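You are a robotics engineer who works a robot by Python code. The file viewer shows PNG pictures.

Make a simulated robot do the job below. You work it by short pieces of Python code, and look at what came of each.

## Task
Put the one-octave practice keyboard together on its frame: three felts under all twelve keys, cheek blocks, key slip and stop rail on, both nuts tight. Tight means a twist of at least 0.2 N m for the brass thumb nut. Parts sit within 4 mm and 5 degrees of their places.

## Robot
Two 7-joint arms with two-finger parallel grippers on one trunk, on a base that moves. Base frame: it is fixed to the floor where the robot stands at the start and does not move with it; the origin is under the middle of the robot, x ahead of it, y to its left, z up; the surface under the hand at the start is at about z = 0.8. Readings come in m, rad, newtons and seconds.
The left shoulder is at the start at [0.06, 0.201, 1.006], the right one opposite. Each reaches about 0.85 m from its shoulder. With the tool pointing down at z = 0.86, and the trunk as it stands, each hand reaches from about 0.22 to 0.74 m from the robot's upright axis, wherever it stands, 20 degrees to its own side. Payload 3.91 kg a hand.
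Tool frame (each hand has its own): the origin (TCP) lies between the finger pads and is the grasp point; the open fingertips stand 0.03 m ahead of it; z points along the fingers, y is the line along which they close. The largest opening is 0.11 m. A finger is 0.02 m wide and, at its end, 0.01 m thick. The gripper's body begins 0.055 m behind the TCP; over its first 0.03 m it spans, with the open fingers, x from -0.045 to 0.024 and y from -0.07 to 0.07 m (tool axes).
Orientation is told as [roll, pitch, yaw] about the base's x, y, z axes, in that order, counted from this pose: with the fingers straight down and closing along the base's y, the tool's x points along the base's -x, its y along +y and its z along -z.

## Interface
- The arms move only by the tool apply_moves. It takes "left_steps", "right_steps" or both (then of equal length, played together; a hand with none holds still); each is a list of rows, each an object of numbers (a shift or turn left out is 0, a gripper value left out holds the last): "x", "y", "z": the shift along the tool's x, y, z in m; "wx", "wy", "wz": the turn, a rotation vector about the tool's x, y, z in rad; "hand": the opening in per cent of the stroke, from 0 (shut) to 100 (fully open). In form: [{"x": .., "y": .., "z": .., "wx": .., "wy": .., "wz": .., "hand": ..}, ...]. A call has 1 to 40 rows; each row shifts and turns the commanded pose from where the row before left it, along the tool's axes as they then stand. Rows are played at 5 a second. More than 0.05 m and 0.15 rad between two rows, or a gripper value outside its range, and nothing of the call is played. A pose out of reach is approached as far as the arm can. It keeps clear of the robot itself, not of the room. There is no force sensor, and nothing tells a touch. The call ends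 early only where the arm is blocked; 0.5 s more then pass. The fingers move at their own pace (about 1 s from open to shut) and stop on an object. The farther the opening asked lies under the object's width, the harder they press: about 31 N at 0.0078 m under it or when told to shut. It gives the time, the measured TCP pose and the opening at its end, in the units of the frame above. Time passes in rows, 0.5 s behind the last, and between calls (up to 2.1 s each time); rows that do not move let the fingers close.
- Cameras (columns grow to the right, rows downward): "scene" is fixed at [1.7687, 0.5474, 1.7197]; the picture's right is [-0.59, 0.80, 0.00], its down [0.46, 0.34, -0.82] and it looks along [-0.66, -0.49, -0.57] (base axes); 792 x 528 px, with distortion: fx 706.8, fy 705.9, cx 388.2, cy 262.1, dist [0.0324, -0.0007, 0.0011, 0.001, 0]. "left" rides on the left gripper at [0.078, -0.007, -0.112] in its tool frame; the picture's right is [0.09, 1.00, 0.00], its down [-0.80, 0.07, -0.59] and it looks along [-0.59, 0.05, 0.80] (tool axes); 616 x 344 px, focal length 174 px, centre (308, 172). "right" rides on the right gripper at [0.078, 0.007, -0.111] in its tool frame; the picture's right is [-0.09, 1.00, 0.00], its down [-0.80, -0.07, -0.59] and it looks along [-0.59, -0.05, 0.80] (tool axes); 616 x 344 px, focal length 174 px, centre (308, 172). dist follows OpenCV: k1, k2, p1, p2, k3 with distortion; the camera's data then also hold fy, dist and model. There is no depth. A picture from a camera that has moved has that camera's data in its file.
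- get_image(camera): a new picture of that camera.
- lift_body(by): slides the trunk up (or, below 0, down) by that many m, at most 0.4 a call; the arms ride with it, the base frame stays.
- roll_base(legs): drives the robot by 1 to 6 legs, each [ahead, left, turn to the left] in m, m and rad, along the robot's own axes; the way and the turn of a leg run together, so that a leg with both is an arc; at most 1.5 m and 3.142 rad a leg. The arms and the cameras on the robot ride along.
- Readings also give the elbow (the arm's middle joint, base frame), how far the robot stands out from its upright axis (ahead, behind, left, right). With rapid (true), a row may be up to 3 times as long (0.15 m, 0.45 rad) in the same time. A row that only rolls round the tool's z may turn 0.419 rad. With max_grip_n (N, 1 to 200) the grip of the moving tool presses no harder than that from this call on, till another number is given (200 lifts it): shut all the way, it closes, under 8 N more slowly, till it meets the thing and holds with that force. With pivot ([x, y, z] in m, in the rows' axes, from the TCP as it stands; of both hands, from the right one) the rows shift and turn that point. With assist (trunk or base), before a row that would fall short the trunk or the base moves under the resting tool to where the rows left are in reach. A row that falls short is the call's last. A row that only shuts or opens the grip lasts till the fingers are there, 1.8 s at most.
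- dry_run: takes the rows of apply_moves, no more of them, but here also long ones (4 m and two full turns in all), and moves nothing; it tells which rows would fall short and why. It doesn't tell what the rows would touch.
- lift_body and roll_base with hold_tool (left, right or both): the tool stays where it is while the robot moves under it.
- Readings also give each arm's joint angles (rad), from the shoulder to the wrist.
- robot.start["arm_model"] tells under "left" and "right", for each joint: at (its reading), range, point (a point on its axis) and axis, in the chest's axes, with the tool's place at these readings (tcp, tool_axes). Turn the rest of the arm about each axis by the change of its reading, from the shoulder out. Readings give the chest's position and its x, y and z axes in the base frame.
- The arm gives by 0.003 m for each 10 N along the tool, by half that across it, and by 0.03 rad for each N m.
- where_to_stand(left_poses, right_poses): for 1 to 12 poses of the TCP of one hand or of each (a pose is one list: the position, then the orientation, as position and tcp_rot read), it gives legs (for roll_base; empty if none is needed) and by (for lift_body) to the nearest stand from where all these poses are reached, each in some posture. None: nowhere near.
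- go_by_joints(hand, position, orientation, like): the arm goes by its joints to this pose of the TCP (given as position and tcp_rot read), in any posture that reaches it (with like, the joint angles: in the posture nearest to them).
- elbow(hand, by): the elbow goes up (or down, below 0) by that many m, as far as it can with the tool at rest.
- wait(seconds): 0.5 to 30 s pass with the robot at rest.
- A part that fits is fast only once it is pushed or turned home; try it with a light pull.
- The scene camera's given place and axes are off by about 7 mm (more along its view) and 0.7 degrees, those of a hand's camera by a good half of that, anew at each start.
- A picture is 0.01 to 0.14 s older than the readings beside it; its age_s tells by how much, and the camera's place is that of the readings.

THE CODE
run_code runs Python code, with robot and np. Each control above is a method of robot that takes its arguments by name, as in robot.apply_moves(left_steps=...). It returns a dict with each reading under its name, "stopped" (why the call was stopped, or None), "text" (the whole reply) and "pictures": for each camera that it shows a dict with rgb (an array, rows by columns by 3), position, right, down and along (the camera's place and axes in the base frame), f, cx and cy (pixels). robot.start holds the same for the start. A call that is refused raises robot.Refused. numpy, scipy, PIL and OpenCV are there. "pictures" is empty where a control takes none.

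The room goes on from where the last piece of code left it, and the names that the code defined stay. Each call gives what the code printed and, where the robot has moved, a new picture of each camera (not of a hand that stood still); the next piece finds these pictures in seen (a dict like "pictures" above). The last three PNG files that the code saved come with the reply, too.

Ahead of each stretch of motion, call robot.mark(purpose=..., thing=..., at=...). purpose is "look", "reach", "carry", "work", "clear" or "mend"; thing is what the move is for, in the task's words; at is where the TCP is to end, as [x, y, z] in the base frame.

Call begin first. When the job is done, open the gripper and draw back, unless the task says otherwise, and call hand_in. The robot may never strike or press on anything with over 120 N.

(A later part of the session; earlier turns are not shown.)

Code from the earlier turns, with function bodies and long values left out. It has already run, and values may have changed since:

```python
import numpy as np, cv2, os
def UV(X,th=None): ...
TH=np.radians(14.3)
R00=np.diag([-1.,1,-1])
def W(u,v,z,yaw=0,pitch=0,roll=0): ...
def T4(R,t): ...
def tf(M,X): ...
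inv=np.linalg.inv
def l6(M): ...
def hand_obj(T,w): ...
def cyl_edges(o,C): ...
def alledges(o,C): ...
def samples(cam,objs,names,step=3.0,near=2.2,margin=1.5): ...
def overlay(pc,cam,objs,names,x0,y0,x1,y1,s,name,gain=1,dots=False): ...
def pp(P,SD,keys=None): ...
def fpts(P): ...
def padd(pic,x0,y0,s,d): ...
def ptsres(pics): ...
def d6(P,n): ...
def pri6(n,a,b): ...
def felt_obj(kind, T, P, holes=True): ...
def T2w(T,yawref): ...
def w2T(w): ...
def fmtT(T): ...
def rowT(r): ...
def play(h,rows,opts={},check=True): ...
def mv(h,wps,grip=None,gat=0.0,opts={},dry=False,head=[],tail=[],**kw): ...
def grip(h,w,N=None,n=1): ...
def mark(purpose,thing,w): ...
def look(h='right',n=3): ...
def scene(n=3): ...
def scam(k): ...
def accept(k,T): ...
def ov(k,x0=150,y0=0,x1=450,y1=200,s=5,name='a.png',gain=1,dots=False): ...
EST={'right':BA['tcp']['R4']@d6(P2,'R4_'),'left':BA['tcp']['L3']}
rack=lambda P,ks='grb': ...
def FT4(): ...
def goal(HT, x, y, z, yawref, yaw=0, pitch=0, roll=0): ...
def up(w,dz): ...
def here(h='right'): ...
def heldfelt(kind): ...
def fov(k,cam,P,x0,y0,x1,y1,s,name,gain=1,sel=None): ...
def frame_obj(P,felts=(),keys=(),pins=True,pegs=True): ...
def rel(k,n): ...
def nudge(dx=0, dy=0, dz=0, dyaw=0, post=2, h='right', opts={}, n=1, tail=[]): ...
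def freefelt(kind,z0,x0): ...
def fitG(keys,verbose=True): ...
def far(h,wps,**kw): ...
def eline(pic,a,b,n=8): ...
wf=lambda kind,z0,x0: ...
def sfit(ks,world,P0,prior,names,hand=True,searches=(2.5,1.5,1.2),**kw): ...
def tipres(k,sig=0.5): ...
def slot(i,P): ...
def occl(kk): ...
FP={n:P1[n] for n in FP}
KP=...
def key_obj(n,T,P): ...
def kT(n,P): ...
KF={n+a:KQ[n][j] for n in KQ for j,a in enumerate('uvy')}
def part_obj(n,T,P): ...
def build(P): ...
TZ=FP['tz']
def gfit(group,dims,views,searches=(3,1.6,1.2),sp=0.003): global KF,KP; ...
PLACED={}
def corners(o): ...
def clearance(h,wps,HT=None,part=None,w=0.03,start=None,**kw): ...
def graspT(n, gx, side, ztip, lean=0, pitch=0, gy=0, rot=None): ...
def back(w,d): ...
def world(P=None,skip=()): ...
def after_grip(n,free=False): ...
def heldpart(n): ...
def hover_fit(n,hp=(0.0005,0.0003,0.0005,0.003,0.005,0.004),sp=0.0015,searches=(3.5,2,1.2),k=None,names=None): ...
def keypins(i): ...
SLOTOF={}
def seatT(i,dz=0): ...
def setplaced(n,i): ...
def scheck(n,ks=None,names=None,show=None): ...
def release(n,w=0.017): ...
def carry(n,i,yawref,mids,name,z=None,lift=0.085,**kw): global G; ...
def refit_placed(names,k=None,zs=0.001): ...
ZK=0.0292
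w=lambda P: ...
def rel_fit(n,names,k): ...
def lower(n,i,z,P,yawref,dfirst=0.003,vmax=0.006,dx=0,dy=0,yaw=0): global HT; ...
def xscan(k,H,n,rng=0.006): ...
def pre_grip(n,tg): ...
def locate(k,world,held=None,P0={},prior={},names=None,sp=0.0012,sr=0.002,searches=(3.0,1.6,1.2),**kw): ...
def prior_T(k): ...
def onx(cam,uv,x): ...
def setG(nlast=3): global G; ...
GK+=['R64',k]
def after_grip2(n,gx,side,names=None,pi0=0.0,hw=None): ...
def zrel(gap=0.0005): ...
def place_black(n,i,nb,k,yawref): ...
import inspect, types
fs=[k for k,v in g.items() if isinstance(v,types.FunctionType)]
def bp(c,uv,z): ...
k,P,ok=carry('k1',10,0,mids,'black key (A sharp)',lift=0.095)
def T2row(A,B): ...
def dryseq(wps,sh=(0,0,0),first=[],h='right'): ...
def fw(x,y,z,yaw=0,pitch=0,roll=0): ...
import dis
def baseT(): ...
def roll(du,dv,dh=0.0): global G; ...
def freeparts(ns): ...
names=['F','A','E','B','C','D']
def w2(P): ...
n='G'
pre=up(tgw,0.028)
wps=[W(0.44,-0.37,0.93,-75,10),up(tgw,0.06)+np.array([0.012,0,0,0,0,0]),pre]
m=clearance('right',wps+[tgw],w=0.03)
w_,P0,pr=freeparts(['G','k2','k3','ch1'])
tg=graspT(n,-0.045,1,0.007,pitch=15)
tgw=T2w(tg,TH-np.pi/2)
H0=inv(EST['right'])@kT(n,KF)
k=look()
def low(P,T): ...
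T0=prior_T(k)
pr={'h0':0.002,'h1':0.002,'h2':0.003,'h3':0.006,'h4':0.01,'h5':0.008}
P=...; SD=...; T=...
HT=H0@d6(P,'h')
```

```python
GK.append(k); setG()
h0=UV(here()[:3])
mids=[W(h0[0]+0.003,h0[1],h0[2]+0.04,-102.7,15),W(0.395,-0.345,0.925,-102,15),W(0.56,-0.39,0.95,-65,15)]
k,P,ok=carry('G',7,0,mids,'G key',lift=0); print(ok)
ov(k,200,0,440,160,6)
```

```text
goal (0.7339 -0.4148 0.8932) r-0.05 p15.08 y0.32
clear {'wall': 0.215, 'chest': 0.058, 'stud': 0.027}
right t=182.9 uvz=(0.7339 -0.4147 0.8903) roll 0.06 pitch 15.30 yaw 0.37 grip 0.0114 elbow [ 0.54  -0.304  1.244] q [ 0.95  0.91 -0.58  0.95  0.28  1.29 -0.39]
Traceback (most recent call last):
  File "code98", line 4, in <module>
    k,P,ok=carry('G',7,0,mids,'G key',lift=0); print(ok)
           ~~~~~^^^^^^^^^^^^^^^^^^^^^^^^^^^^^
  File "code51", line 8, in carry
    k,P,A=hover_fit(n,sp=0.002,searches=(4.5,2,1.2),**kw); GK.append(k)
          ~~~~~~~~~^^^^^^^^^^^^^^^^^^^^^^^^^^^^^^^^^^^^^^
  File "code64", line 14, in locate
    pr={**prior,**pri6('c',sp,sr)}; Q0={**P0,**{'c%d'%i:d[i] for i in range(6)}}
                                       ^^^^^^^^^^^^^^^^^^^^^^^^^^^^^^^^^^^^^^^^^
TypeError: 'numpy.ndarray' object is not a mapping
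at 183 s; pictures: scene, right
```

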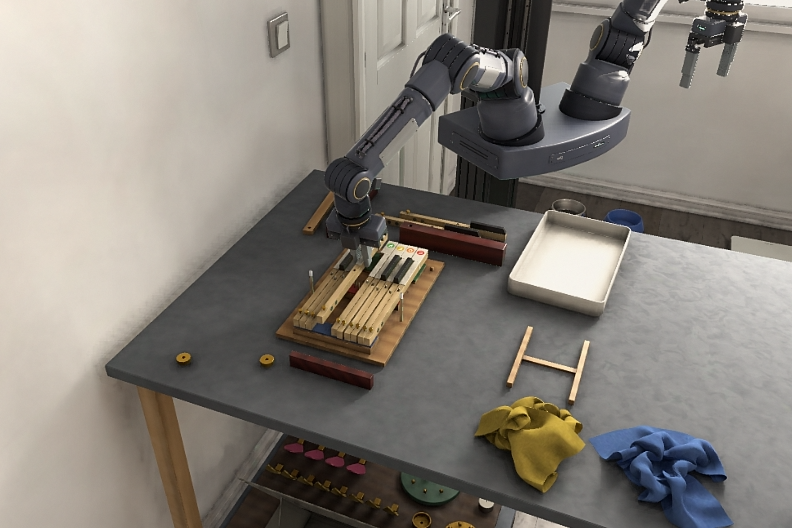

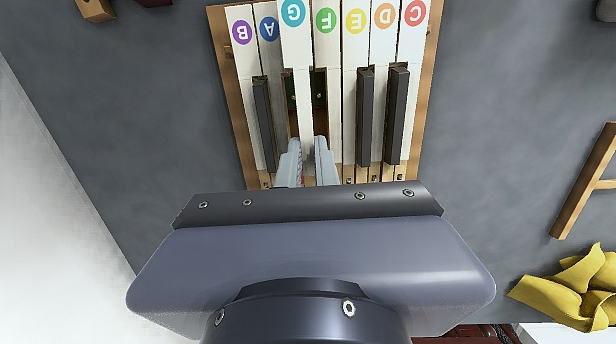

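```python
H0={'h%d'%i:0.0 for i in range(6)}
def gl_used(co):
    s=set(i.argval for i in dis.get_instructions(co) if i.opname=='LOAD_GLOBAL')
    for c in co.co_consts:
        if hasattr(c,'co_code'): s|=gl_used(c)
    return s
import builtins
used={}
for a in fs:
    v=globals()[a]
    if isinstance(v,types.FunctionType):
        for b in gl_used(v.__code__):
            if b in globals() and not callable(globals()[b]) and not isinstance(globals()[b],types.ModuleType): used.setdefault(b,[]).append(a)
print({a:b[:3] for a,b in used.items()})
k,P,A=hover_fit('G',sp=0.002,searches=(4.5,2,1.2)); GK.append(k)
ov(k,200,0,440,160,6)
```

```text
{'TH': ['UV', 'XY', 'wts'], 'robot': ['wts', 'go', 'snap'], 'R00': ['Rrpy', 'rpyR', 'graspT'], 'LOG': ['upd'], 'ST': ['upd', 'pose', 'jq'], 'AM': ['fk'], 'YAW': ['cur6', 'go', 'mv'], 'PICS': ['snap', 'add', 'seg_meas'], 'base_o': ['sweep'], 'col_o': ['sweep'], 'OBS': ['add'], 'HN': ['readT', 'f', 'run_ba'], 'fp0': ['run_ba'], 'TUV': ['P6', 'unP6'], 'LASTM': ['overlay'], 'WH': ['frame_obj', 'fpts', 'felt_obj'], 'PO': ['padd', 'ptsres', 'tipres'], 'FP': ['build', 'rack', 'FT4'], 'HE': ['build', 'locate', 'gfit'], 'VW': ['build', 'gfit'], 'PARTS': ['build', 'gfit'], 'CMD': ['play', 'look', 'far'], 'EST': ['play', 'mv', 'look'], 'ODO': ['look'], 'NP': ['look', 'scene'], 'TS': ['scam', 'sfit'], 'FT': ['rack', 'heldfelt', 'freefelt'], 'FQ': ['rack'], 'HT': ['heldfelt', 'heldpart', 'lower'], 'G': ['far', 'clearance'], 'PLACED': ['world', 'hover_fit', 'setplaced'], 'SLOTOF': ['world', 'setplaced', 'refit_placed'], 'KP': ['world', 'gfit', 'clearance'], 'WB': ['world'], 'KF': ['world', 'gfit', 'graspT'], 'ONTABLE': ['world', 'after_grip', 'carry'], 'NAME': ['key_obj', 'xscan'], 'Y0': ['key_obj'], 'ww': ['key_obj'], 'TZ': ['kT', 'after_grip', 'after_grip2'],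 'WALL': ['clearance'], 'H0': ['hover_fit'], 'ZK': ['seatT', 'zrel'], 'F0': ['scheck'], 'Fpr': ['scheck'], 'GK': ['carry', 'setG'], 'T': ['w']}
R91/g n7 0.63px R91/F n19 0.41px R91/E n58 0.26px R91/B n108 0.48px R91/r n1 0.06px R91/k1 n90 0.65px R91/k4 n109 0.50px R91/k5 n95 0.56px R91/fr n126 0.20px R91/A n71 0.51px R91/G n101 0.24px R91/C n69 0.35px R91/D n48 0.26px
h0 -0.1±0.1  h1 0.1±0.2  h2 0.1±0.4  h3 -0.2±2.9  h4 0.1±4.5  h5 -2.4±1.7  c0 -0.4±0.1  c1 -0.7±0.1  c2 -0.2±0.1  c3 -1.0±1.0  c4 0.0±1.2  c5 -3.9±0.6
R91 vis (0.7347 -0.4161 0.8915) r0.13 p15.22 y0.61 | read-vis [0.2 0.5 0.8 0.8 0.8 3.5] pred-vis [ 1.2  1.3 -1.4  1.7 -2.4  5. ]
G in frame: xyz mm [  3.27 -22.67  54.15] rpy mrad [2.7 2.5 1.9]
at 183 s; pictures: a.png
```

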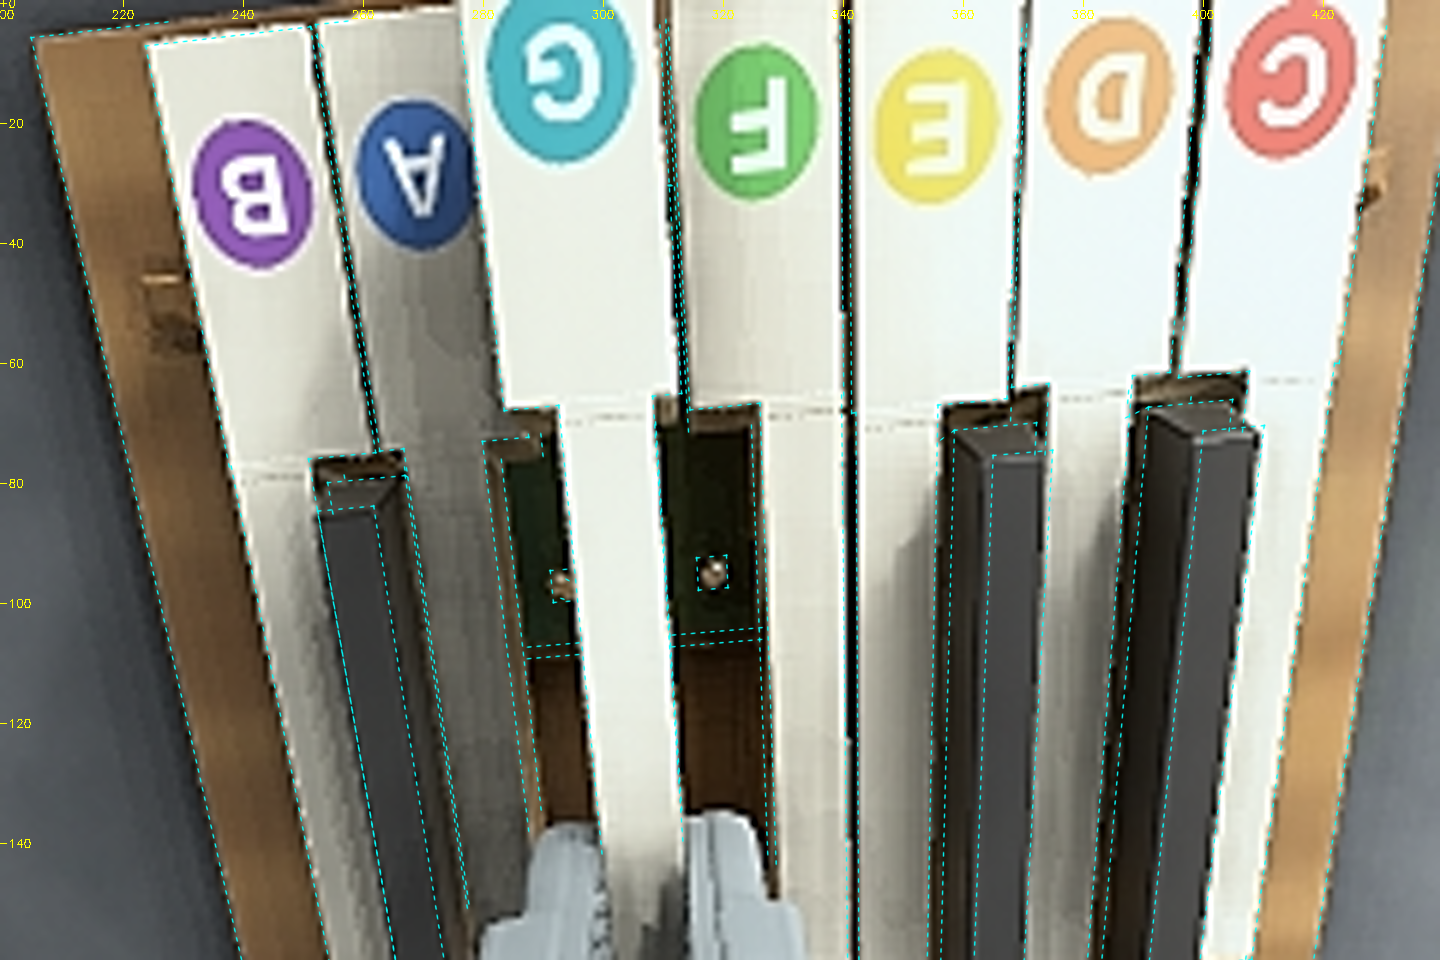

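```python
def allfit(n,k,searches=(1.6,1.2,1.0)):
    ns=[m for m in PLACED if m in SLOTOF and m!=n]
    def w2(P):
        o=world(skip=ns+[n]); o.update({m:part_obj(m,seatT(SLOTOF[m])@d6(P,m+'_'),KP) for m in ns}); return o
    pr={'h0':0.0005,'h1':0.0003,'h2':0.0005,'h3':0.003,'h4':0.005,'h5':0.004}; Q=dict(H0)
    for m in ns:
        pr.update({m+'_0':0.0015,m+'_1':0.0006,m+'_2':0.0004,m+'_5':0.005}); d=l6(inv(seatT(SLOTOF[m]))@PLACED[m])
        Q.update({m+'_%d'%i:d[i] for i in (0,1,2,5)})
    P,SD,T=locate(k,w2,held=heldpart(n),P0=Q,prior=pr,names=['fr','g','r',n]+ns,searches=searches,step=2.0); accept(k,T); A=rel(k,n)
    for m in ns:
        PLACED[m]=seatT(SLOTOF[m])@d6(P,m+'_'); print(m,'dx %.2f dy %.2f head dy %.2f'%(P[m+'_0']*1000,P[m+'_1']*1000,(P[m+'_1']-0.135*P[m+'_5'])*1000),end=' | ')
    print(); return P,A
P,A=allfit('G',k); P,A=allfit('G',k)
print('G head dy',(tf(A,[-0.135,0,0])[1]-slot(7,FP))*1000,'hole dy',(A[1,3]-slot(7,FP))*1000)
ov(k,260,0,350,110,12)
```

```text
R91/g n11 0.69px R91/F n20 0.13px R91/E n37 0.18px R91/B n117 0.19px R91/k1 n95 0.31px R91/k4 n134 0.38px R91/k5 n113 0.34px R91/fr n191 0.23px R91/A n71 0.29px R91/G n150 0.24px R91/C n103 0.23px R91/D n90 0.40px
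R91 vis (0.7345 -0.4161 0.8914) r0.07 p15.13 y0.46 | read-vis [0.1 0.5 0.6 0.4 2.3 1.1] pred-vis [ 1.1  1.3 -1.6  1.3 -0.9  2.5]
G in frame: xyz mm [  3.21 -22.83  54.14] rpy mrad [ 1.7  1.2 -0.4]
E dx 0.77 dy -0.01 head dy 0.26 | D dx -0.57 dy 0.06 head dy 0.05 | F dx -1.83 dy -0.00 head dy 0.03 | B dx -0.22 dy -0.05 head dy -0.00 | C dx -0.11 dy -0.13 head dy 0.17 | k4 dx 0.45 dy 0.49 head dy 0.61 | k5 dx 0.75 dy 0.33 head dy 0.13 | A dx -0.39 dy -0.28 head dy -0.30 | k1 dx 0.26 dy -0.46 head dy -0.62 | 
R91/g n12 0.68px R91/F n10 0.16px R91/E n20 0.23px R91/B n117 0.18px R91/k1 n95 0.31px R91/k4 n131 0.37px R91/k5 n106 0.35px R91/fr n191 0.20px R91/A n69 0.29px R91/G n150 0.24px R91/C n103 0.23px R91/D n87 0.40px
R91 vis (0.7346 -0.4161 0.8914) r0.06 p15.16 y0.45 | read-vis [0.1 0.5 0.7 0.3 1.8 0.8] pred-vis [ 1.2  1.4 -1.5  1.2 -1.4  2.2]
G in frame: xyz mm [  3.29 -22.87  54.2 ] rpy mrad [ 1.6  1.7 -0.6]
E dx 0.86 dy -0.06 head dy 0.16 | D dx -0.47 dy 0.06 head dy 0.10 | F dx -1.77 dy -0.04 head dy -0.02 | B dx -0.15 dy -0.05 head dy 0.01 | C dx -0.01 dy -0.16 head dy 0.22 | k4 dx 0.55 dy 0.41 head dy 0.59 | k5 dx 0.88 dy 0.37 head dy -0.02 | A dx -0.19 dy -0.17 head dy -0.40 | k1 dx 0.33 dy -0.54 head dy -0.62 | 
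G head dy -1.034016511610794 hole dy -1.1192233192782106
at 183 s; pictures: a.png
```

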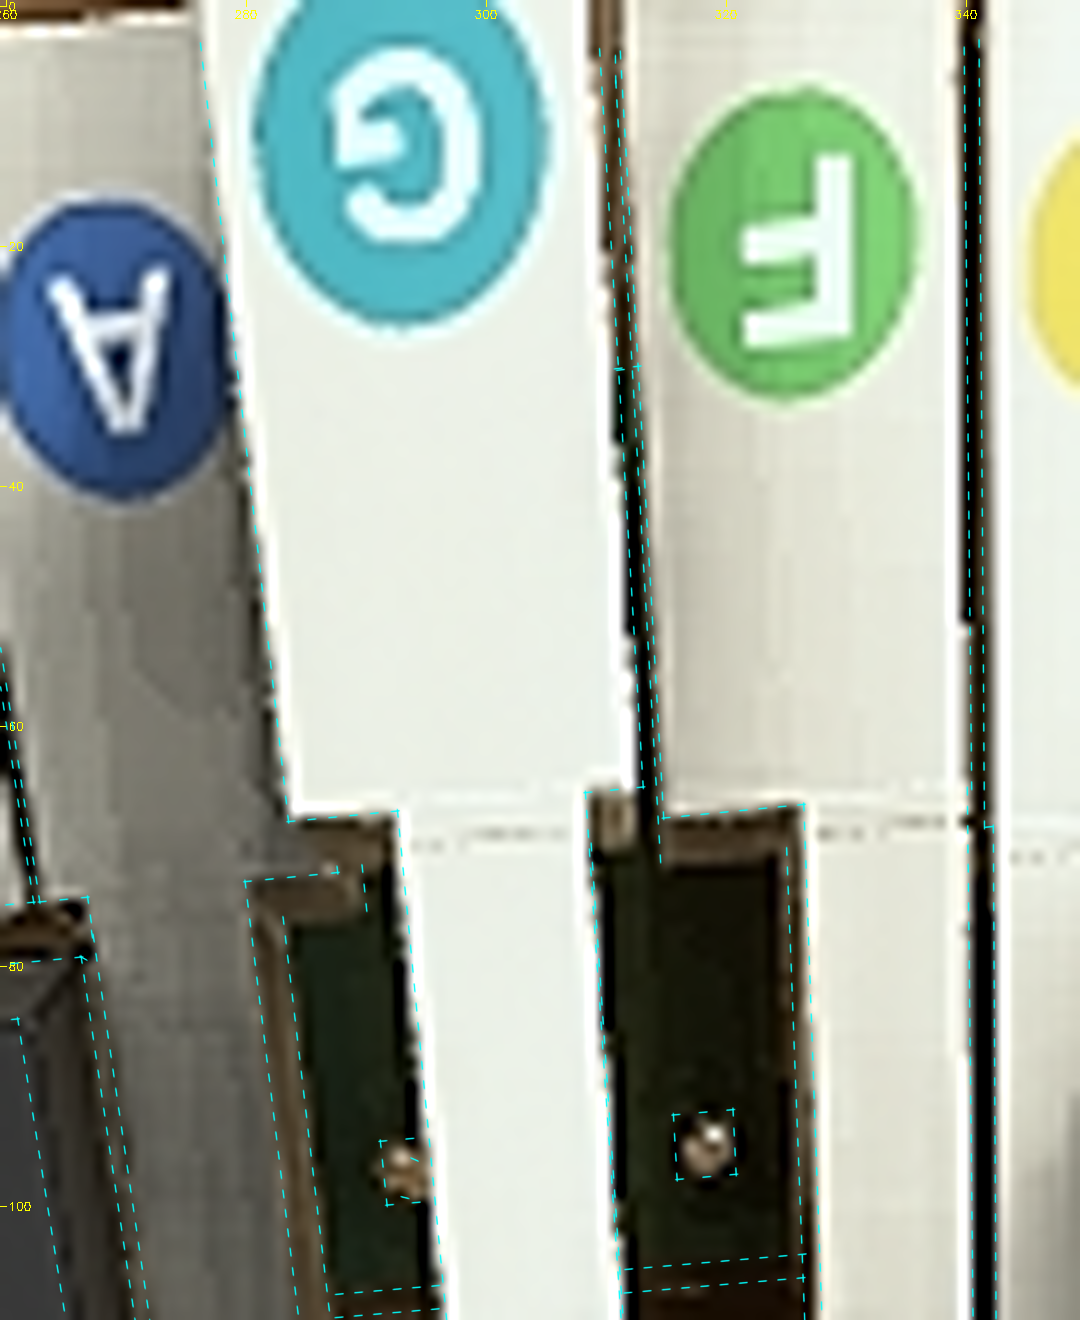

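```python
mark('carry','G key',up(here(),-0.025))
HT=HT@d6(P,'h')
nudge(dx=-0.0005,dy=0.00085,dz=-0.004,post=2)
k=look(); P,A=allfit('G',k,(2.5,1.6,1.0)); P,A=allfit('G',k)
print('G head dy',(tf(A,[-0.135,0,0])[1]-slot(7,FP))*1000,'hole dy',(A[1,3]-slot(7,FP))*1000)
ov(k,260,0,350,110,10)
```

```text
right t=184.1 uvz=(0.7337 -0.4152 0.8881) roll 0.06 pitch 15.30 yaw 0.37 grip 0.0114 elbow [ 0.537 -0.305  1.244] q [ 0.95  0.91 -0.58  0.96  0.28  1.28 -0.39]
R92/g n11 0.52px R92/F n113 0.30px R92/E n137 0.33px R92/B n112 0.18px R92/k1 n100 0.37px R92/k4 n118 0.30px R92/k5 n108 0.34px R92/fr n188 0.27px R92/A n71 0.23px R92/G n168 0.28px R92/C n100 0.22px R92/D n97 0.34px
R92 vis (0.7338 -0.4151 0.8873) r0.00 p15.21 y0.34 | read-vis [ 0.2  0.1 -0.6 -1.   1.2 -0.1] pred-vis [-0.2 -0.2 -0.2 -0.5 -0.9 -1.8]
G in frame: xyz mm [  2.47 -21.86  50.05] rpy mrad [ 1.1  0.4 -1. ]
E dx 1.11 dy 0.07 head dy 1.04 | D dx -0.03 dy -0.01 head dy 0.56 | F dx -1.64 dy 0.34 head dy -0.47 | B dx 0.07 dy 0.16 head dy 0.34 | C dx 0.28 dy -0.03 head dy 0.50 | k4 dx 0.86 dy 0.42 head dy 0.24 | k5 dx 1.18 dy 0.32 head dy 0.02 | A dx 0.19 dy 0.17 head dy -0.23 | k1 dx 0.63 dy -0.59 head dy -0.29 | 
R92/g n10 0.44px R92/F n111 0.27px R92/E n151 0.35px R92/B n147 0.43px R92/k1 n100 0.36px R92/k4 n118 0.30px R92/k5 n108 0.34px R92/fr n188 0.23px R92/A n106 0.35px R92/G n172 0.29px R92/C n101 0.22px R92/D n100 0.34px
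R92 vis (0.7340 -0.4150 0.8874) r-0.05 p15.24 y0.31 | read-vis [ 0.4 -0.  -0.4 -1.8  0.8 -0.5] pred-vis [-0.1 -0.3 -0.1 -1.3 -1.4 -2.3]
G in frame: xyz mm [  2.65 -21.77  50.15] rpy mrad [ 0.2  0.7 -0.9]
E dx 1.28 dy 0.08 head dy 1.18 | D dx 0.16 dy -0.00 head dy 0.71 | F dx -1.47 dy 0.60 head dy -0.45 | B dx 0.22 dy 0.23 head dy 0.33 | C dx 0.48 dy 0.10 head dy 0.70 | k4 dx 1.08 dy 0.48 head dy 0.28 | k5 dx 1.38 dy 0.32 head dy 0.10 | A dx 0.31 dy 0.10 head dy 0.01 | k1 dx 0.82 dy -0.61 head dy -0.06 | 
G head dy 0.10592673923634152 hole dy -0.01617185877727384
at 184 s; pictures: scene, right, a.png
```

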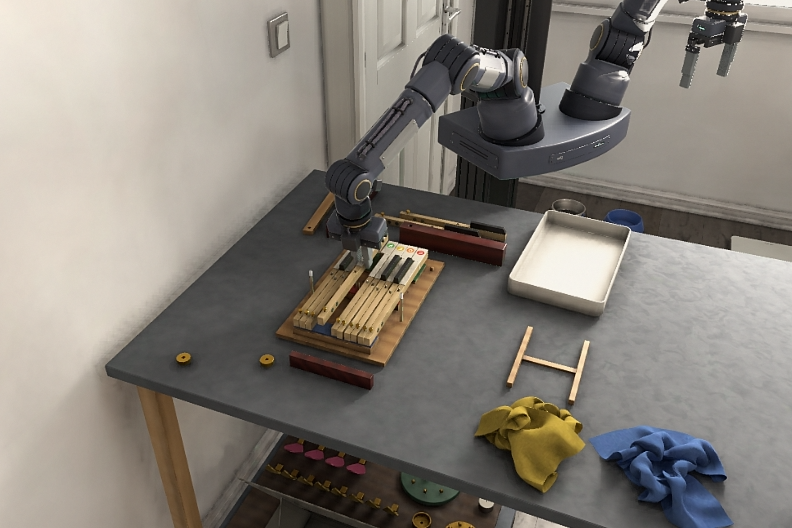

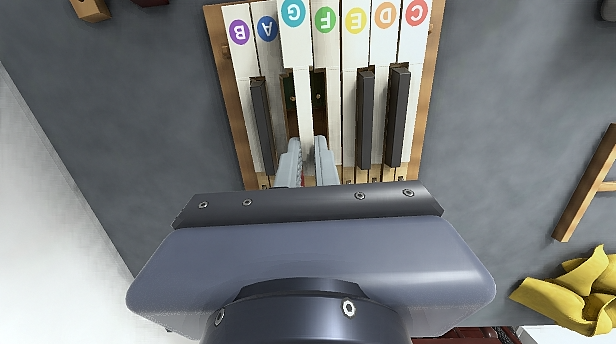

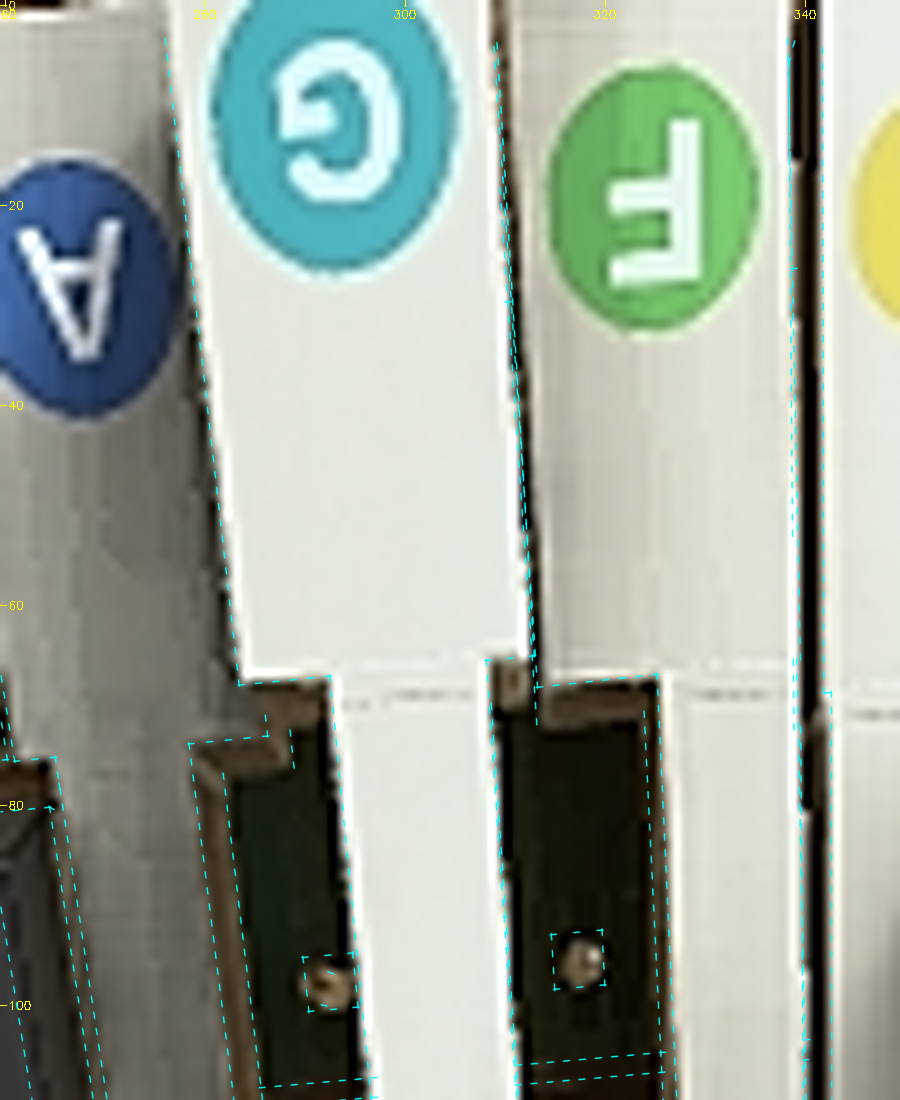

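```python
HT=HT@d6(P,'h')
nudge(dy=-0.0001,dz=-(A[2,3]-ZK-0.0006),n=5,post=1)
k=look(); P,A=allfit('G',k,(2.5,1.6,1.0))
ov(k,200,0,440,160,6)
```

```text
right t=185.5 uvz=(0.7327 -0.4139 0.8683) roll -0.06 pitch 15.30 yaw 0.31 grip 0.0114 elbow [ 0.543 -0.305  1.234] q [ 0.96  0.94 -0.57  0.95  0.29  1.25 -0.38]
R93/g n10 0.25px R93/F n110 0.24px R93/E n134 0.33px R93/B n106 0.17px R93/k1 n112 0.38px R93/k4 n169 0.44px R93/k5 n117 0.35px R93/fr n181 0.18px R93/A n81 0.24px R93/G n136 0.29px R93/C n103 0.21px R93/D n105 0.27px
R93 vis (0.7336 -0.4139 0.8688) r-0.27 p15.25 y0.20 | read-vis [ 0.7 -1.1  0.7 -3.   1.5 -2.1] pred-vis [-0.9 -1.1  1.6 -3.4 -0.2 -1.9]
G in frame: xyz mm [  2.15 -20.79  31.72] rpy mrad [-3.2  0.8  1.2]
E dx 1.42 dy 0.31 head dy 1.37 | D dx 0.22 dy -0.13 head dy 0.66 | F dx -1.22 dy 0.75 head dy -0.10 | B dx 0.49 dy 0.09 head dy 0.36 | C dx 0.64 dy 0.34 head dy 0.74 | k4 dx 1.35 dy 0.76 head dy 0.62 | k5 dx 1.74 dy 0.46 head dy 0.15 | A dx 0.36 dy 0.35 head dy -0.04 | k1 dx 0.91 dy -0.29 head dy 0.15 |
at 185 s; pictures: scene, right, a.png
```

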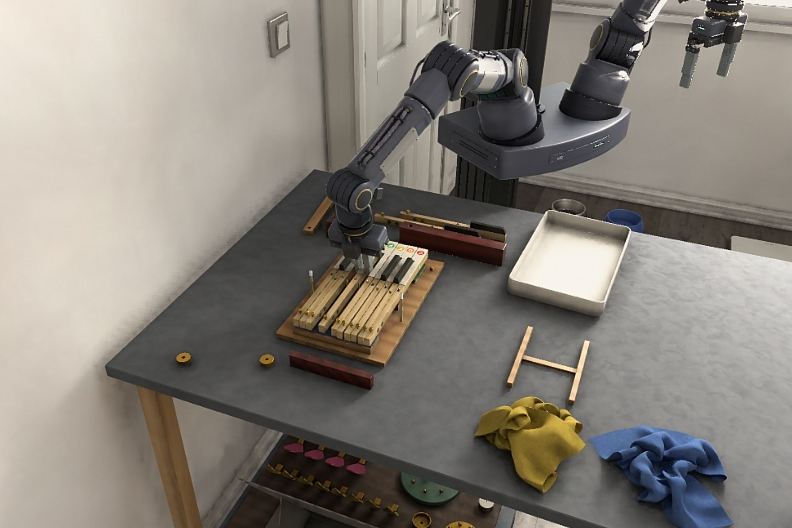

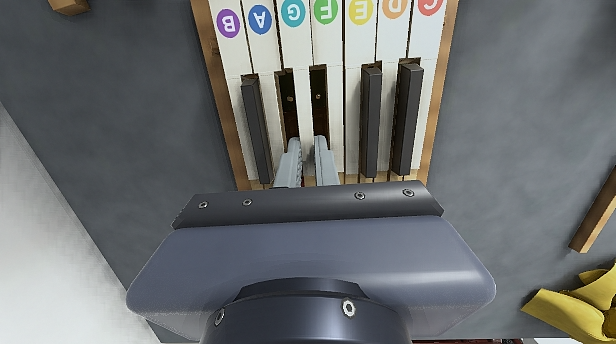

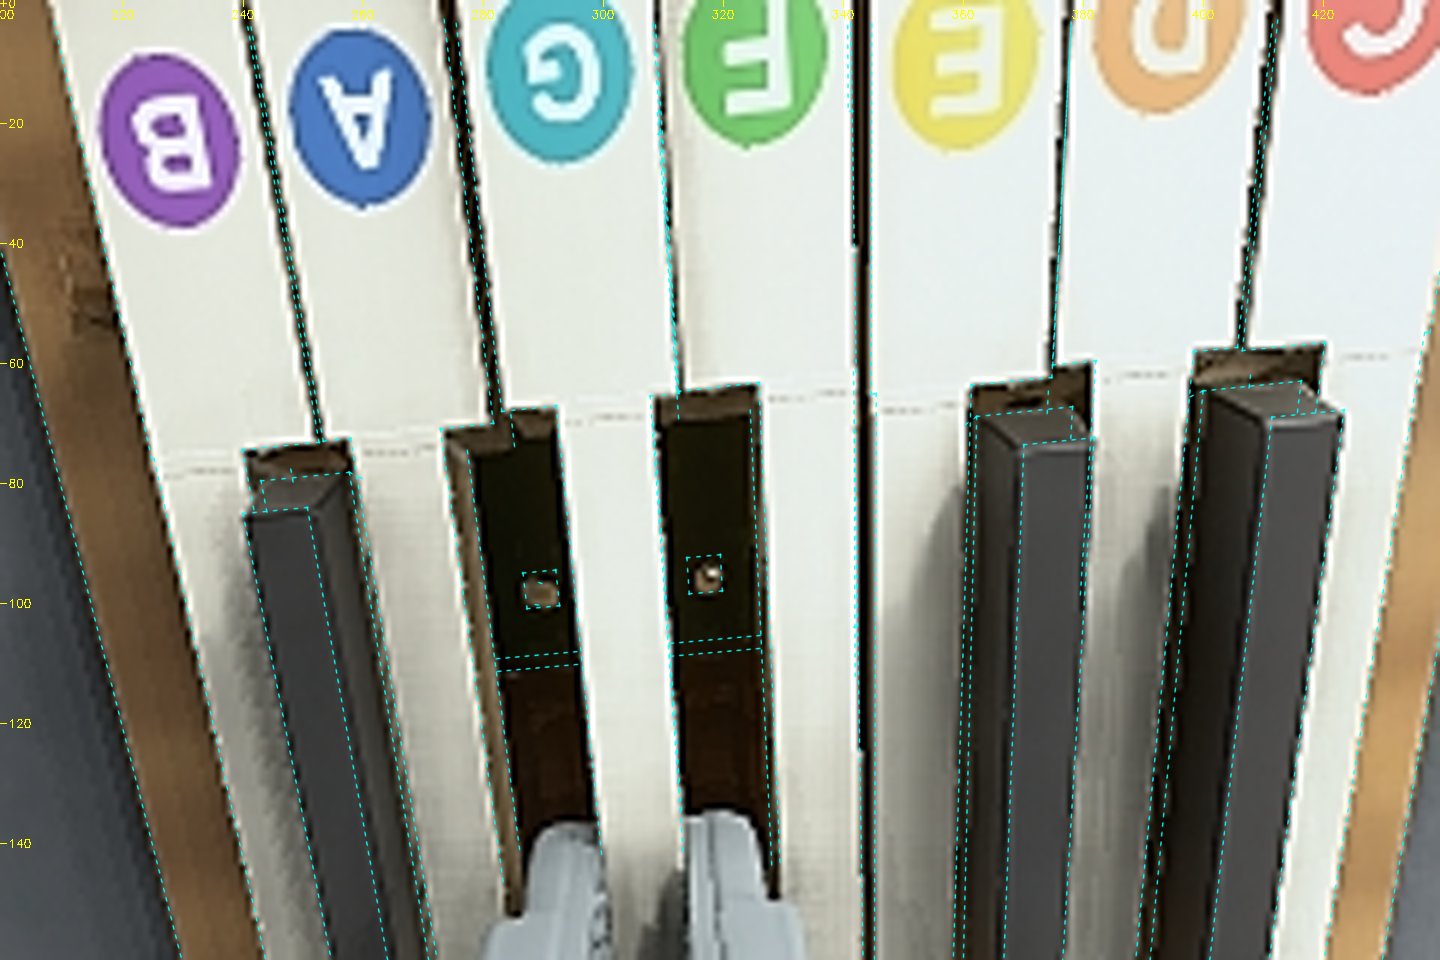

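```python
nudge(dx=0.0004,dy=-0.0005,dz=-0.0018,post=1)
release('G key'); setplaced('G',7)
k=refit_placed(['G'],zs=0.003); GK.append(k)
ov(k,200,0,440,160,6)
```

```text
right t=185.9 uvz=(0.7328 -0.4140 0.8655) roll 0.00 pitch 15.01 yaw 0.37 grip 0.0114 elbow [ 0.544 -0.308  1.233] q [ 0.96  0.95 -0.57  0.95  0.29  1.25 -0.38]
right t=186.7 uvz=(0.7334 -0.4140 0.8654) roll 0.00 pitch 15.07 yaw 0.37 grip 0.0175 elbow [ 0.545 -0.305  1.231] q [ 0.96  0.95 -0.57  0.95  0.29  1.25 -0.38]
R94/F n53 0.21px R94/E n89 0.29px R94/B n72 0.19px R94/k1 n76 0.36px R94/k4 n116 0.46px R94/k5 n77 0.38px R94/fr n128 0.22px R94/A n76 0.26px R94/G n138 0.26px R94/C n68 0.26px R94/D n71 0.30px
G_0 0.5±0.1  G_1 0.8±0.1  G_2 0.1±0.4  G_5 -3.0±1.5
R94 vis (0.7346 -0.4139 0.8668) r-0.19 p15.03 y0.22 | read-vis [ 0.5  0.   0.9 -2.7  1.3 -2.7] pred-vis [ 0.7 -0.6 -0.   1.5  3.8  0.3]
at 187 s; pictures: scene, right, a.png
```

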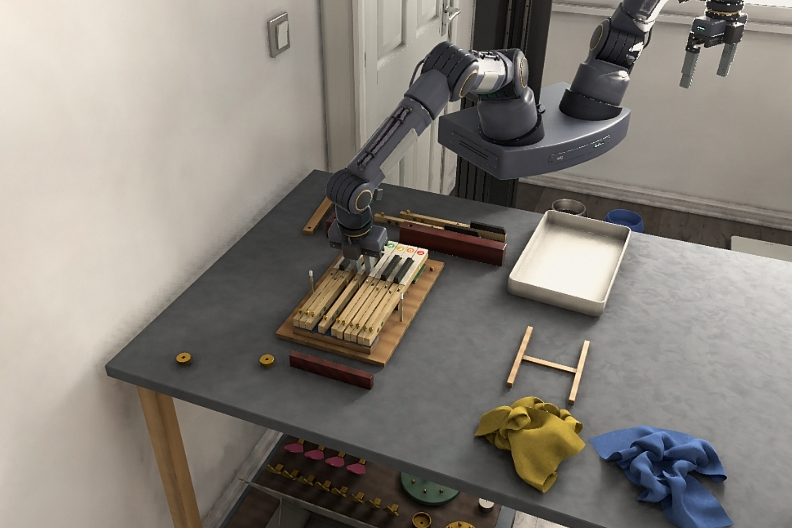

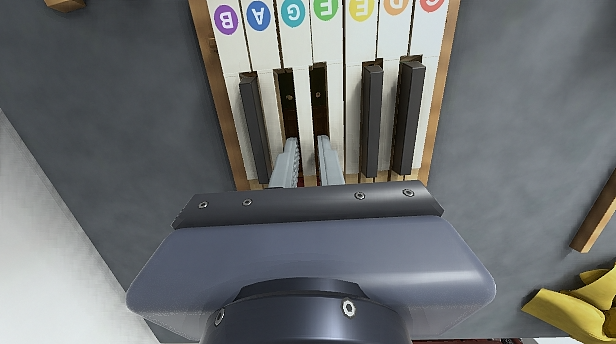

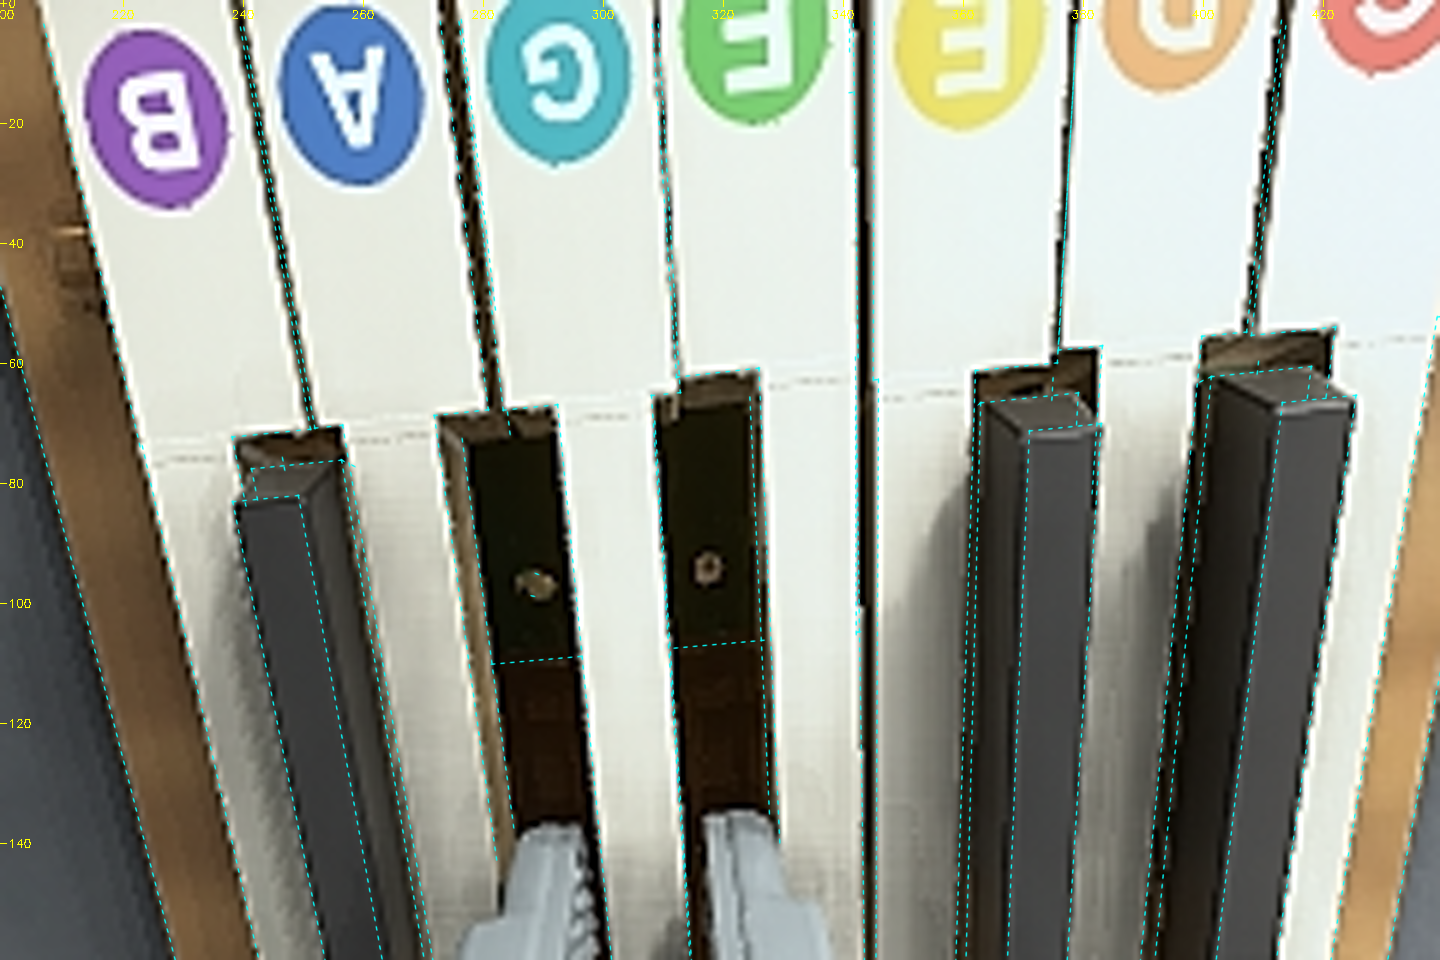

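```python
setG(); n='k3'; tg=graspT(n,0.035,1,0.0105); tgw=T2w(tg,TH-np.pi/2)
wps=[up(here(),0.06),W(0.58,-0.40,0.94,-50,5),up(tgw,0.065),up(tgw,0.024)]
m=clearance('right',wps+[tgw],w=0.027); assert m['chest']>0.02 and m['stud']>0.01
mark('reach','black key (G sharp)',tgw); far('right',wps,grip=0.027,gat=0.4,post=2)
def pregrip2(n,others):
    k=look(); w_,P0,pr=freeparts([n]+others)
    P,SD,T=locate(k,w_,P0=P0,prior=pr,names=[n]+others,searches=(4,2,1.2)); pp(P,SD,list(pr)); accept(k,T); KF.update({a:P[a] for a in pr})
    print('tips in part frame',np.round(tf(inv(kT(n,KF))@T,[0,0,0.03])*1000,1)); return k
k=pregrip2(n,['k2','ch1']); ov(k,130,0,490,240,4)
```

```text
clear {'wall': 0.298, 'chest': 0.161, 'stud': 0.04}
right t=190.5 uvz=(0.4669 -0.3881 0.8641) roll -0.06 pitch 0.17 yaw -89.76 grip 0.0266 elbow [ 0.446 -0.321  1.376] q [ 0.89  0.43 -0.6   2.29  0.92  0.23  0.26]
R95/k2 n153 0.16px R95/k3 n184 0.25px R95/ch1 n177 0.29px
k3u 467.7±0.7  k3v -353.3±0.7  k3y -1570.1±2.3  k2u 432.4±0.7  k2v -299.3±0.7  k2y -1565.3±2.8  ch1u 525.5±0.7  ch1v -385.5±0.8  ch1y -1579.1±2.6
R95 vis (0.4672 -0.3885 0.8642) r-0.07 p0.11 y-89.82 | read-vis [-0.1  0.1 -0.3 -0.4  1.   0.1] pred-vis [ 0.6  0.5 -0.5 -1.2 -2.   1.4]
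tips in part frame [35.2 -0.5 34. ]
at 190 s; pictures: scene, right, a.png
```

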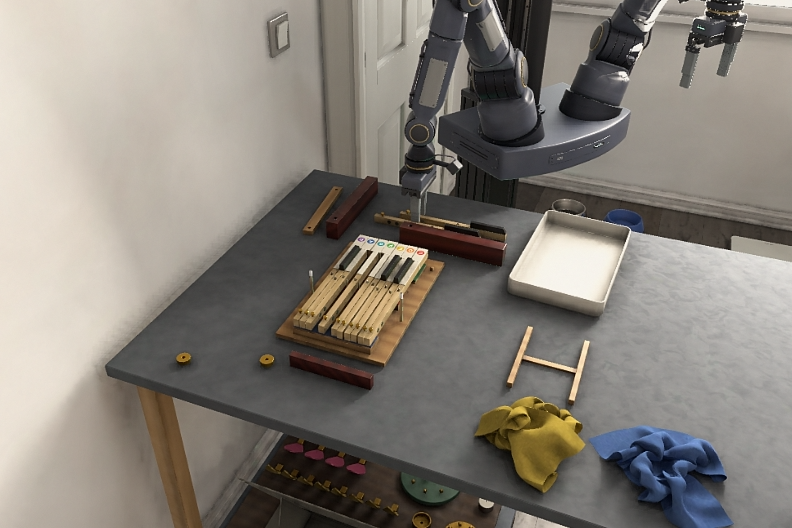

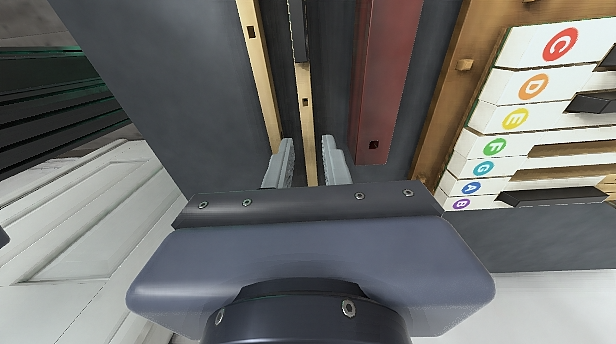

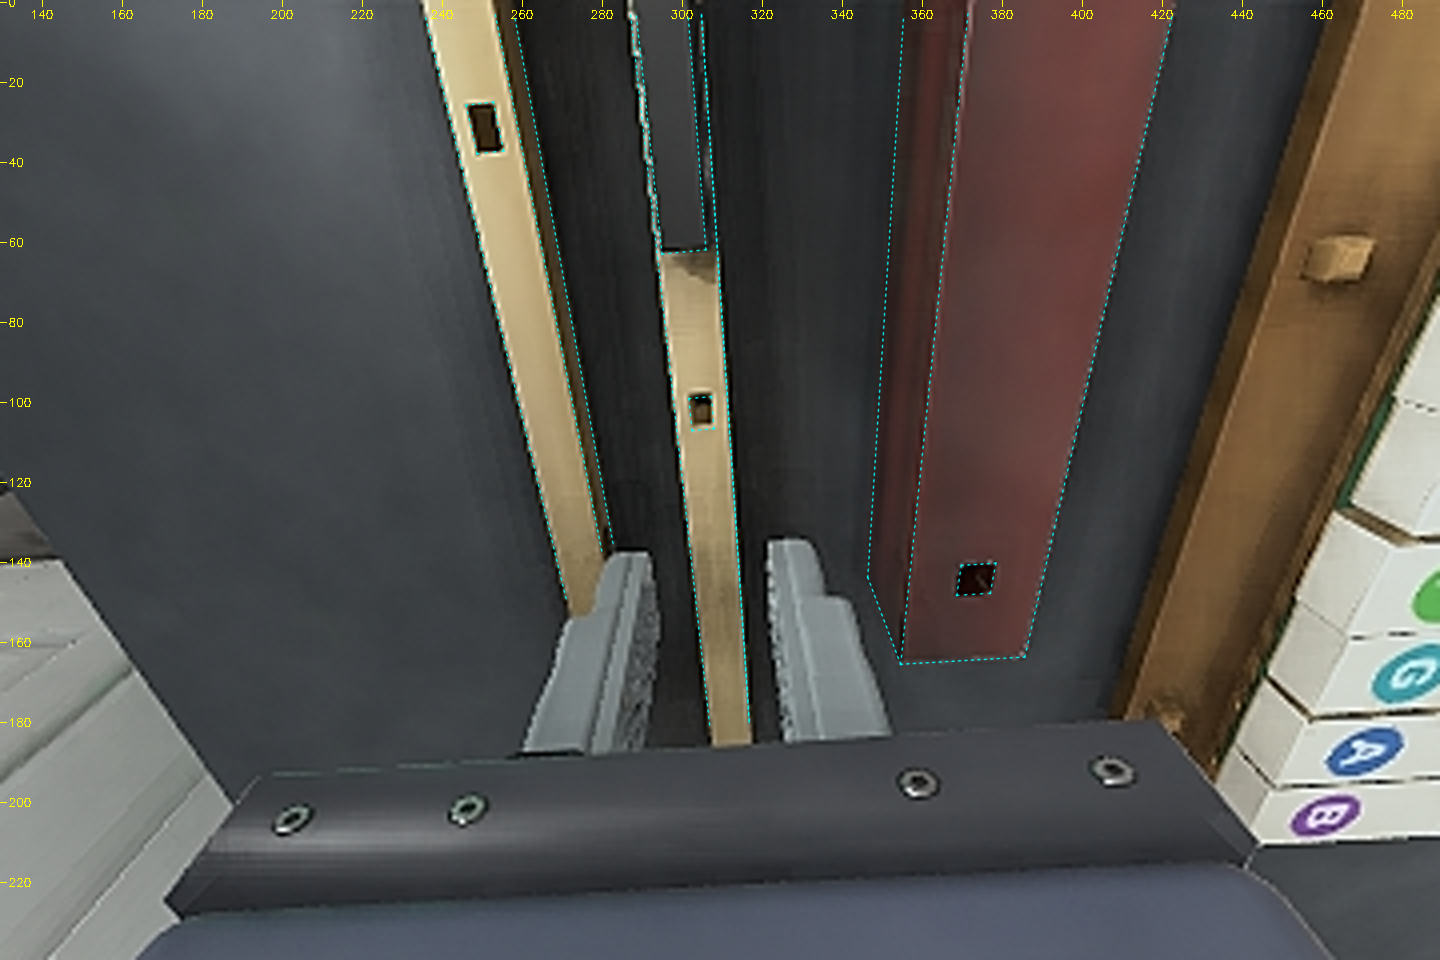

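```python
tg=graspT(n,0.035,1,0.0105); tgw=T2w(tg,TH-np.pi/2)
mv('right',[tgw],vmax=0.012,post=1,tail=[dict(hand=0.0)])
k,HT=after_grip2(n,0.035,1,names=[n,'k2','ch1']); GK.append(k); print(np.round(HT,4)); print(zrel()); ov(k,130,0,490,240,3)
```

```text
right t=192.3 uvz=(0.4681 -0.3872 0.8425) roll -0.17 pitch 0.17 yaw -89.82 grip 0.0114 elbow [ 0.456 -0.346  1.358] q [ 1.06  0.48 -0.4   2.27  1.04  0.14  0.14]
xscan -0.9 mm score 2.41
R96/k2 n174 0.20px R96/k3 n148 0.30px R96/ch1 n183 0.28px
x 0.7±0.2  y -0.2±0.1  z 42.2±0.3  ro 2.4±3.8  pi 0.1±4.9  ya -2.2±1.9  c0 -0.0±0.1  c1 0.8±0.1  c2 -0.2±0.1  c3 0.9±1.7  c4 -0.8±1.7  c5 0.0±0.9
R96 vis (0.4681 -0.3882 0.8424) r-0.19 p0.06 y-89.88 | read-vis [ 0.1 -0.9 -0.2 -0.1  1.4 -0.5] pred-vis [-0.1 -0.4  1.6 -3.3 -1.   1.4]
xscan -0.1 mm score 2.42
grip depth mm 4.2
[[-1.00e+00 -2.20e-03 -1.00e-04  3.58e-02]
 [-2.20e-03  1.00e+00 -2.40e-03 -1.00e-04]
 [ 1.00e-04 -2.40e-03 -1.00e+00  4.22e-02]
 [ 0.00e+00  0.00e+00  0.00e+00  1.00e+00]]
0.03563494861027897
at 192 s; pictures: scene, right, a.png
```

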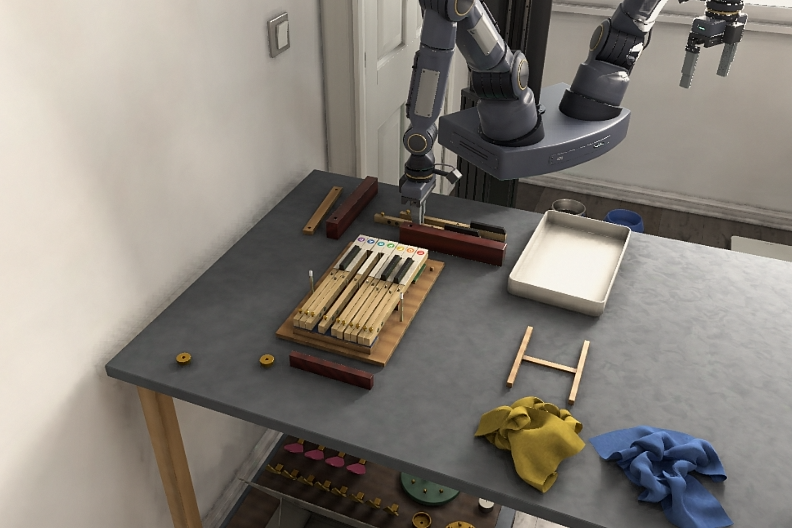

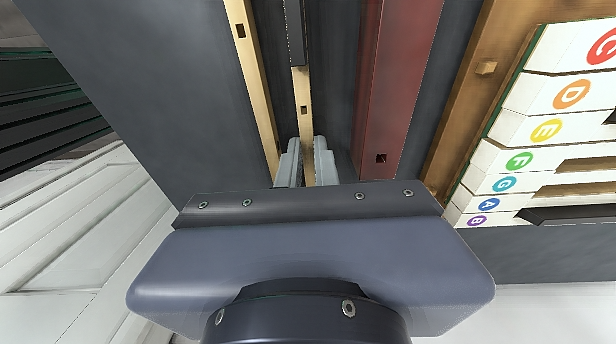

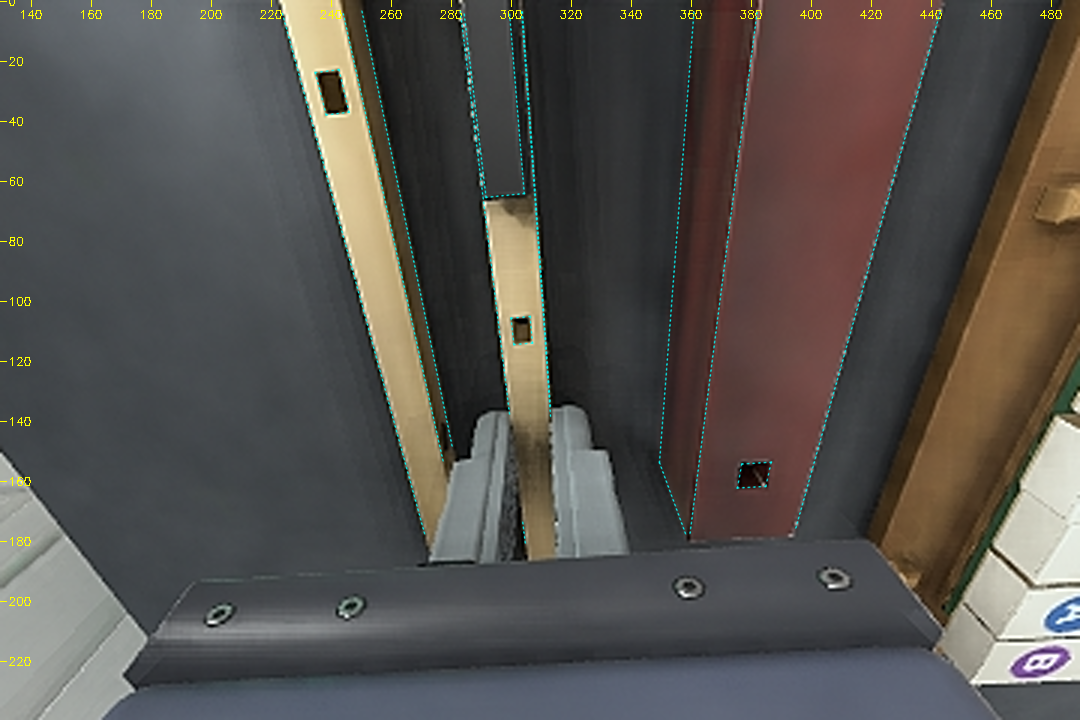

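```python
setG()
mids=[W(0.63,-0.41,0.955,-50)]
k,P,ok=carry('k3',8,0,mids,'black key (G sharp)',lift=0.09); print(ok)
P,A=allfit('k3',k); 
ov(k,200,0,440,160,6)
```

```text
goal (0.8197 -0.4276 0.8983) r-0.14 p-0.01 y0.42
clear {'wall': 0.28, 'chest': 0.162, 'stud': 0.032}
right t=196.4 uvz=(0.8181 -0.4285 0.8983) roll -0.23 pitch -0.11 yaw 0.25 grip 0.0114 elbow [ 0.546 -0.322  1.222] q [ 1.03  0.97 -0.54  0.71  0.36  1.19 -0.38]
R97/k3 n146 0.25px R97/F n131 0.55px R97/E n78 0.37px R97/B n86 0.28px R97/r n4 0.69px R97/k1 n73 0.50px R97/k4 n108 0.39px R97/k5 n96 0.31px R97/fr n161 0.32px R97/A n17 0.43px R97/G n142 0.28px R97/C n80 0.29px R97/D n83 0.46px
h0 0.5±0.2  h1 0.3±0.1  h2 -0.6±0.4  h3 -2.5±2.6  h4 6.6±4.5  h5 -1.3±1.9  c0 -0.6±0.1  c1 0.3±0.1  c2 -1.6±0.1  c3 3.0±1.0  c4 -4.1±1.3  c5 0.3±0.5
R97 vis (0.8190 -0.4284 0.8998) r-0.36 p-0.32 y0.27 | read-vis [ 1.  -0.7  1.6 -2.7  3.7  0.5] pred-vis [-0.6  0.8  1.5 -3.9  5.5 -2.7]
k3 in frame: xyz mm [ 15.02 -35.7   56.61] rpy mrad [-6.4  1.  -4. ]
err mm [ 0.09 -0.56]
True
R97/k3 n219 0.25px R97/F n194 0.31px R97/E n113 0.39px R97/B n131 0.16px R97/r n6 0.34px R97/k1 n77 0.41px R97/k4 n171 0.40px R97/k5 n145 0.32px R97/fr n242 0.23px R97/A n13 0.28px R97/G n214 0.20px R97/C n124 0.31px R97/D n122 0.44px
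R97 vis (0.8188 -0.4287 0.8993) r-0.25 p-0.23 y0.27 | read-vis [ 0.8 -0.4  1.1 -0.7  2.   0.6] pred-vis [-0.9  1.1  1.  -1.9  3.9 -2.6]
k3 in frame: xyz mm [ 14.73 -35.98  56.15] rpy mrad [-4.3  2.9 -4.3]
E dx 1.04 dy -0.17 head dy 1.40 | D dx -0.20 dy -0.40 head dy 0.72 | F dx -1.79 dy 0.06 head dy -0.18 | B dx 0.31 dy 0.15 head dy -0.44 | C dx 0.14 dy -0.14 head dy 1.08 | k4 dx 1.02 dy 0.45 head dy 0.79 | k5 dx 1.34 dy 0.25 head dy -0.00 | A dx 0.25 dy -0.30 head dy -0.59 | k1 dx 0.05 dy 0.10 head dy -0.45 | G dx -0.08 dy 0.74 head dy 0.92 |
at 196 s; pictures: scene, right, a.png
```

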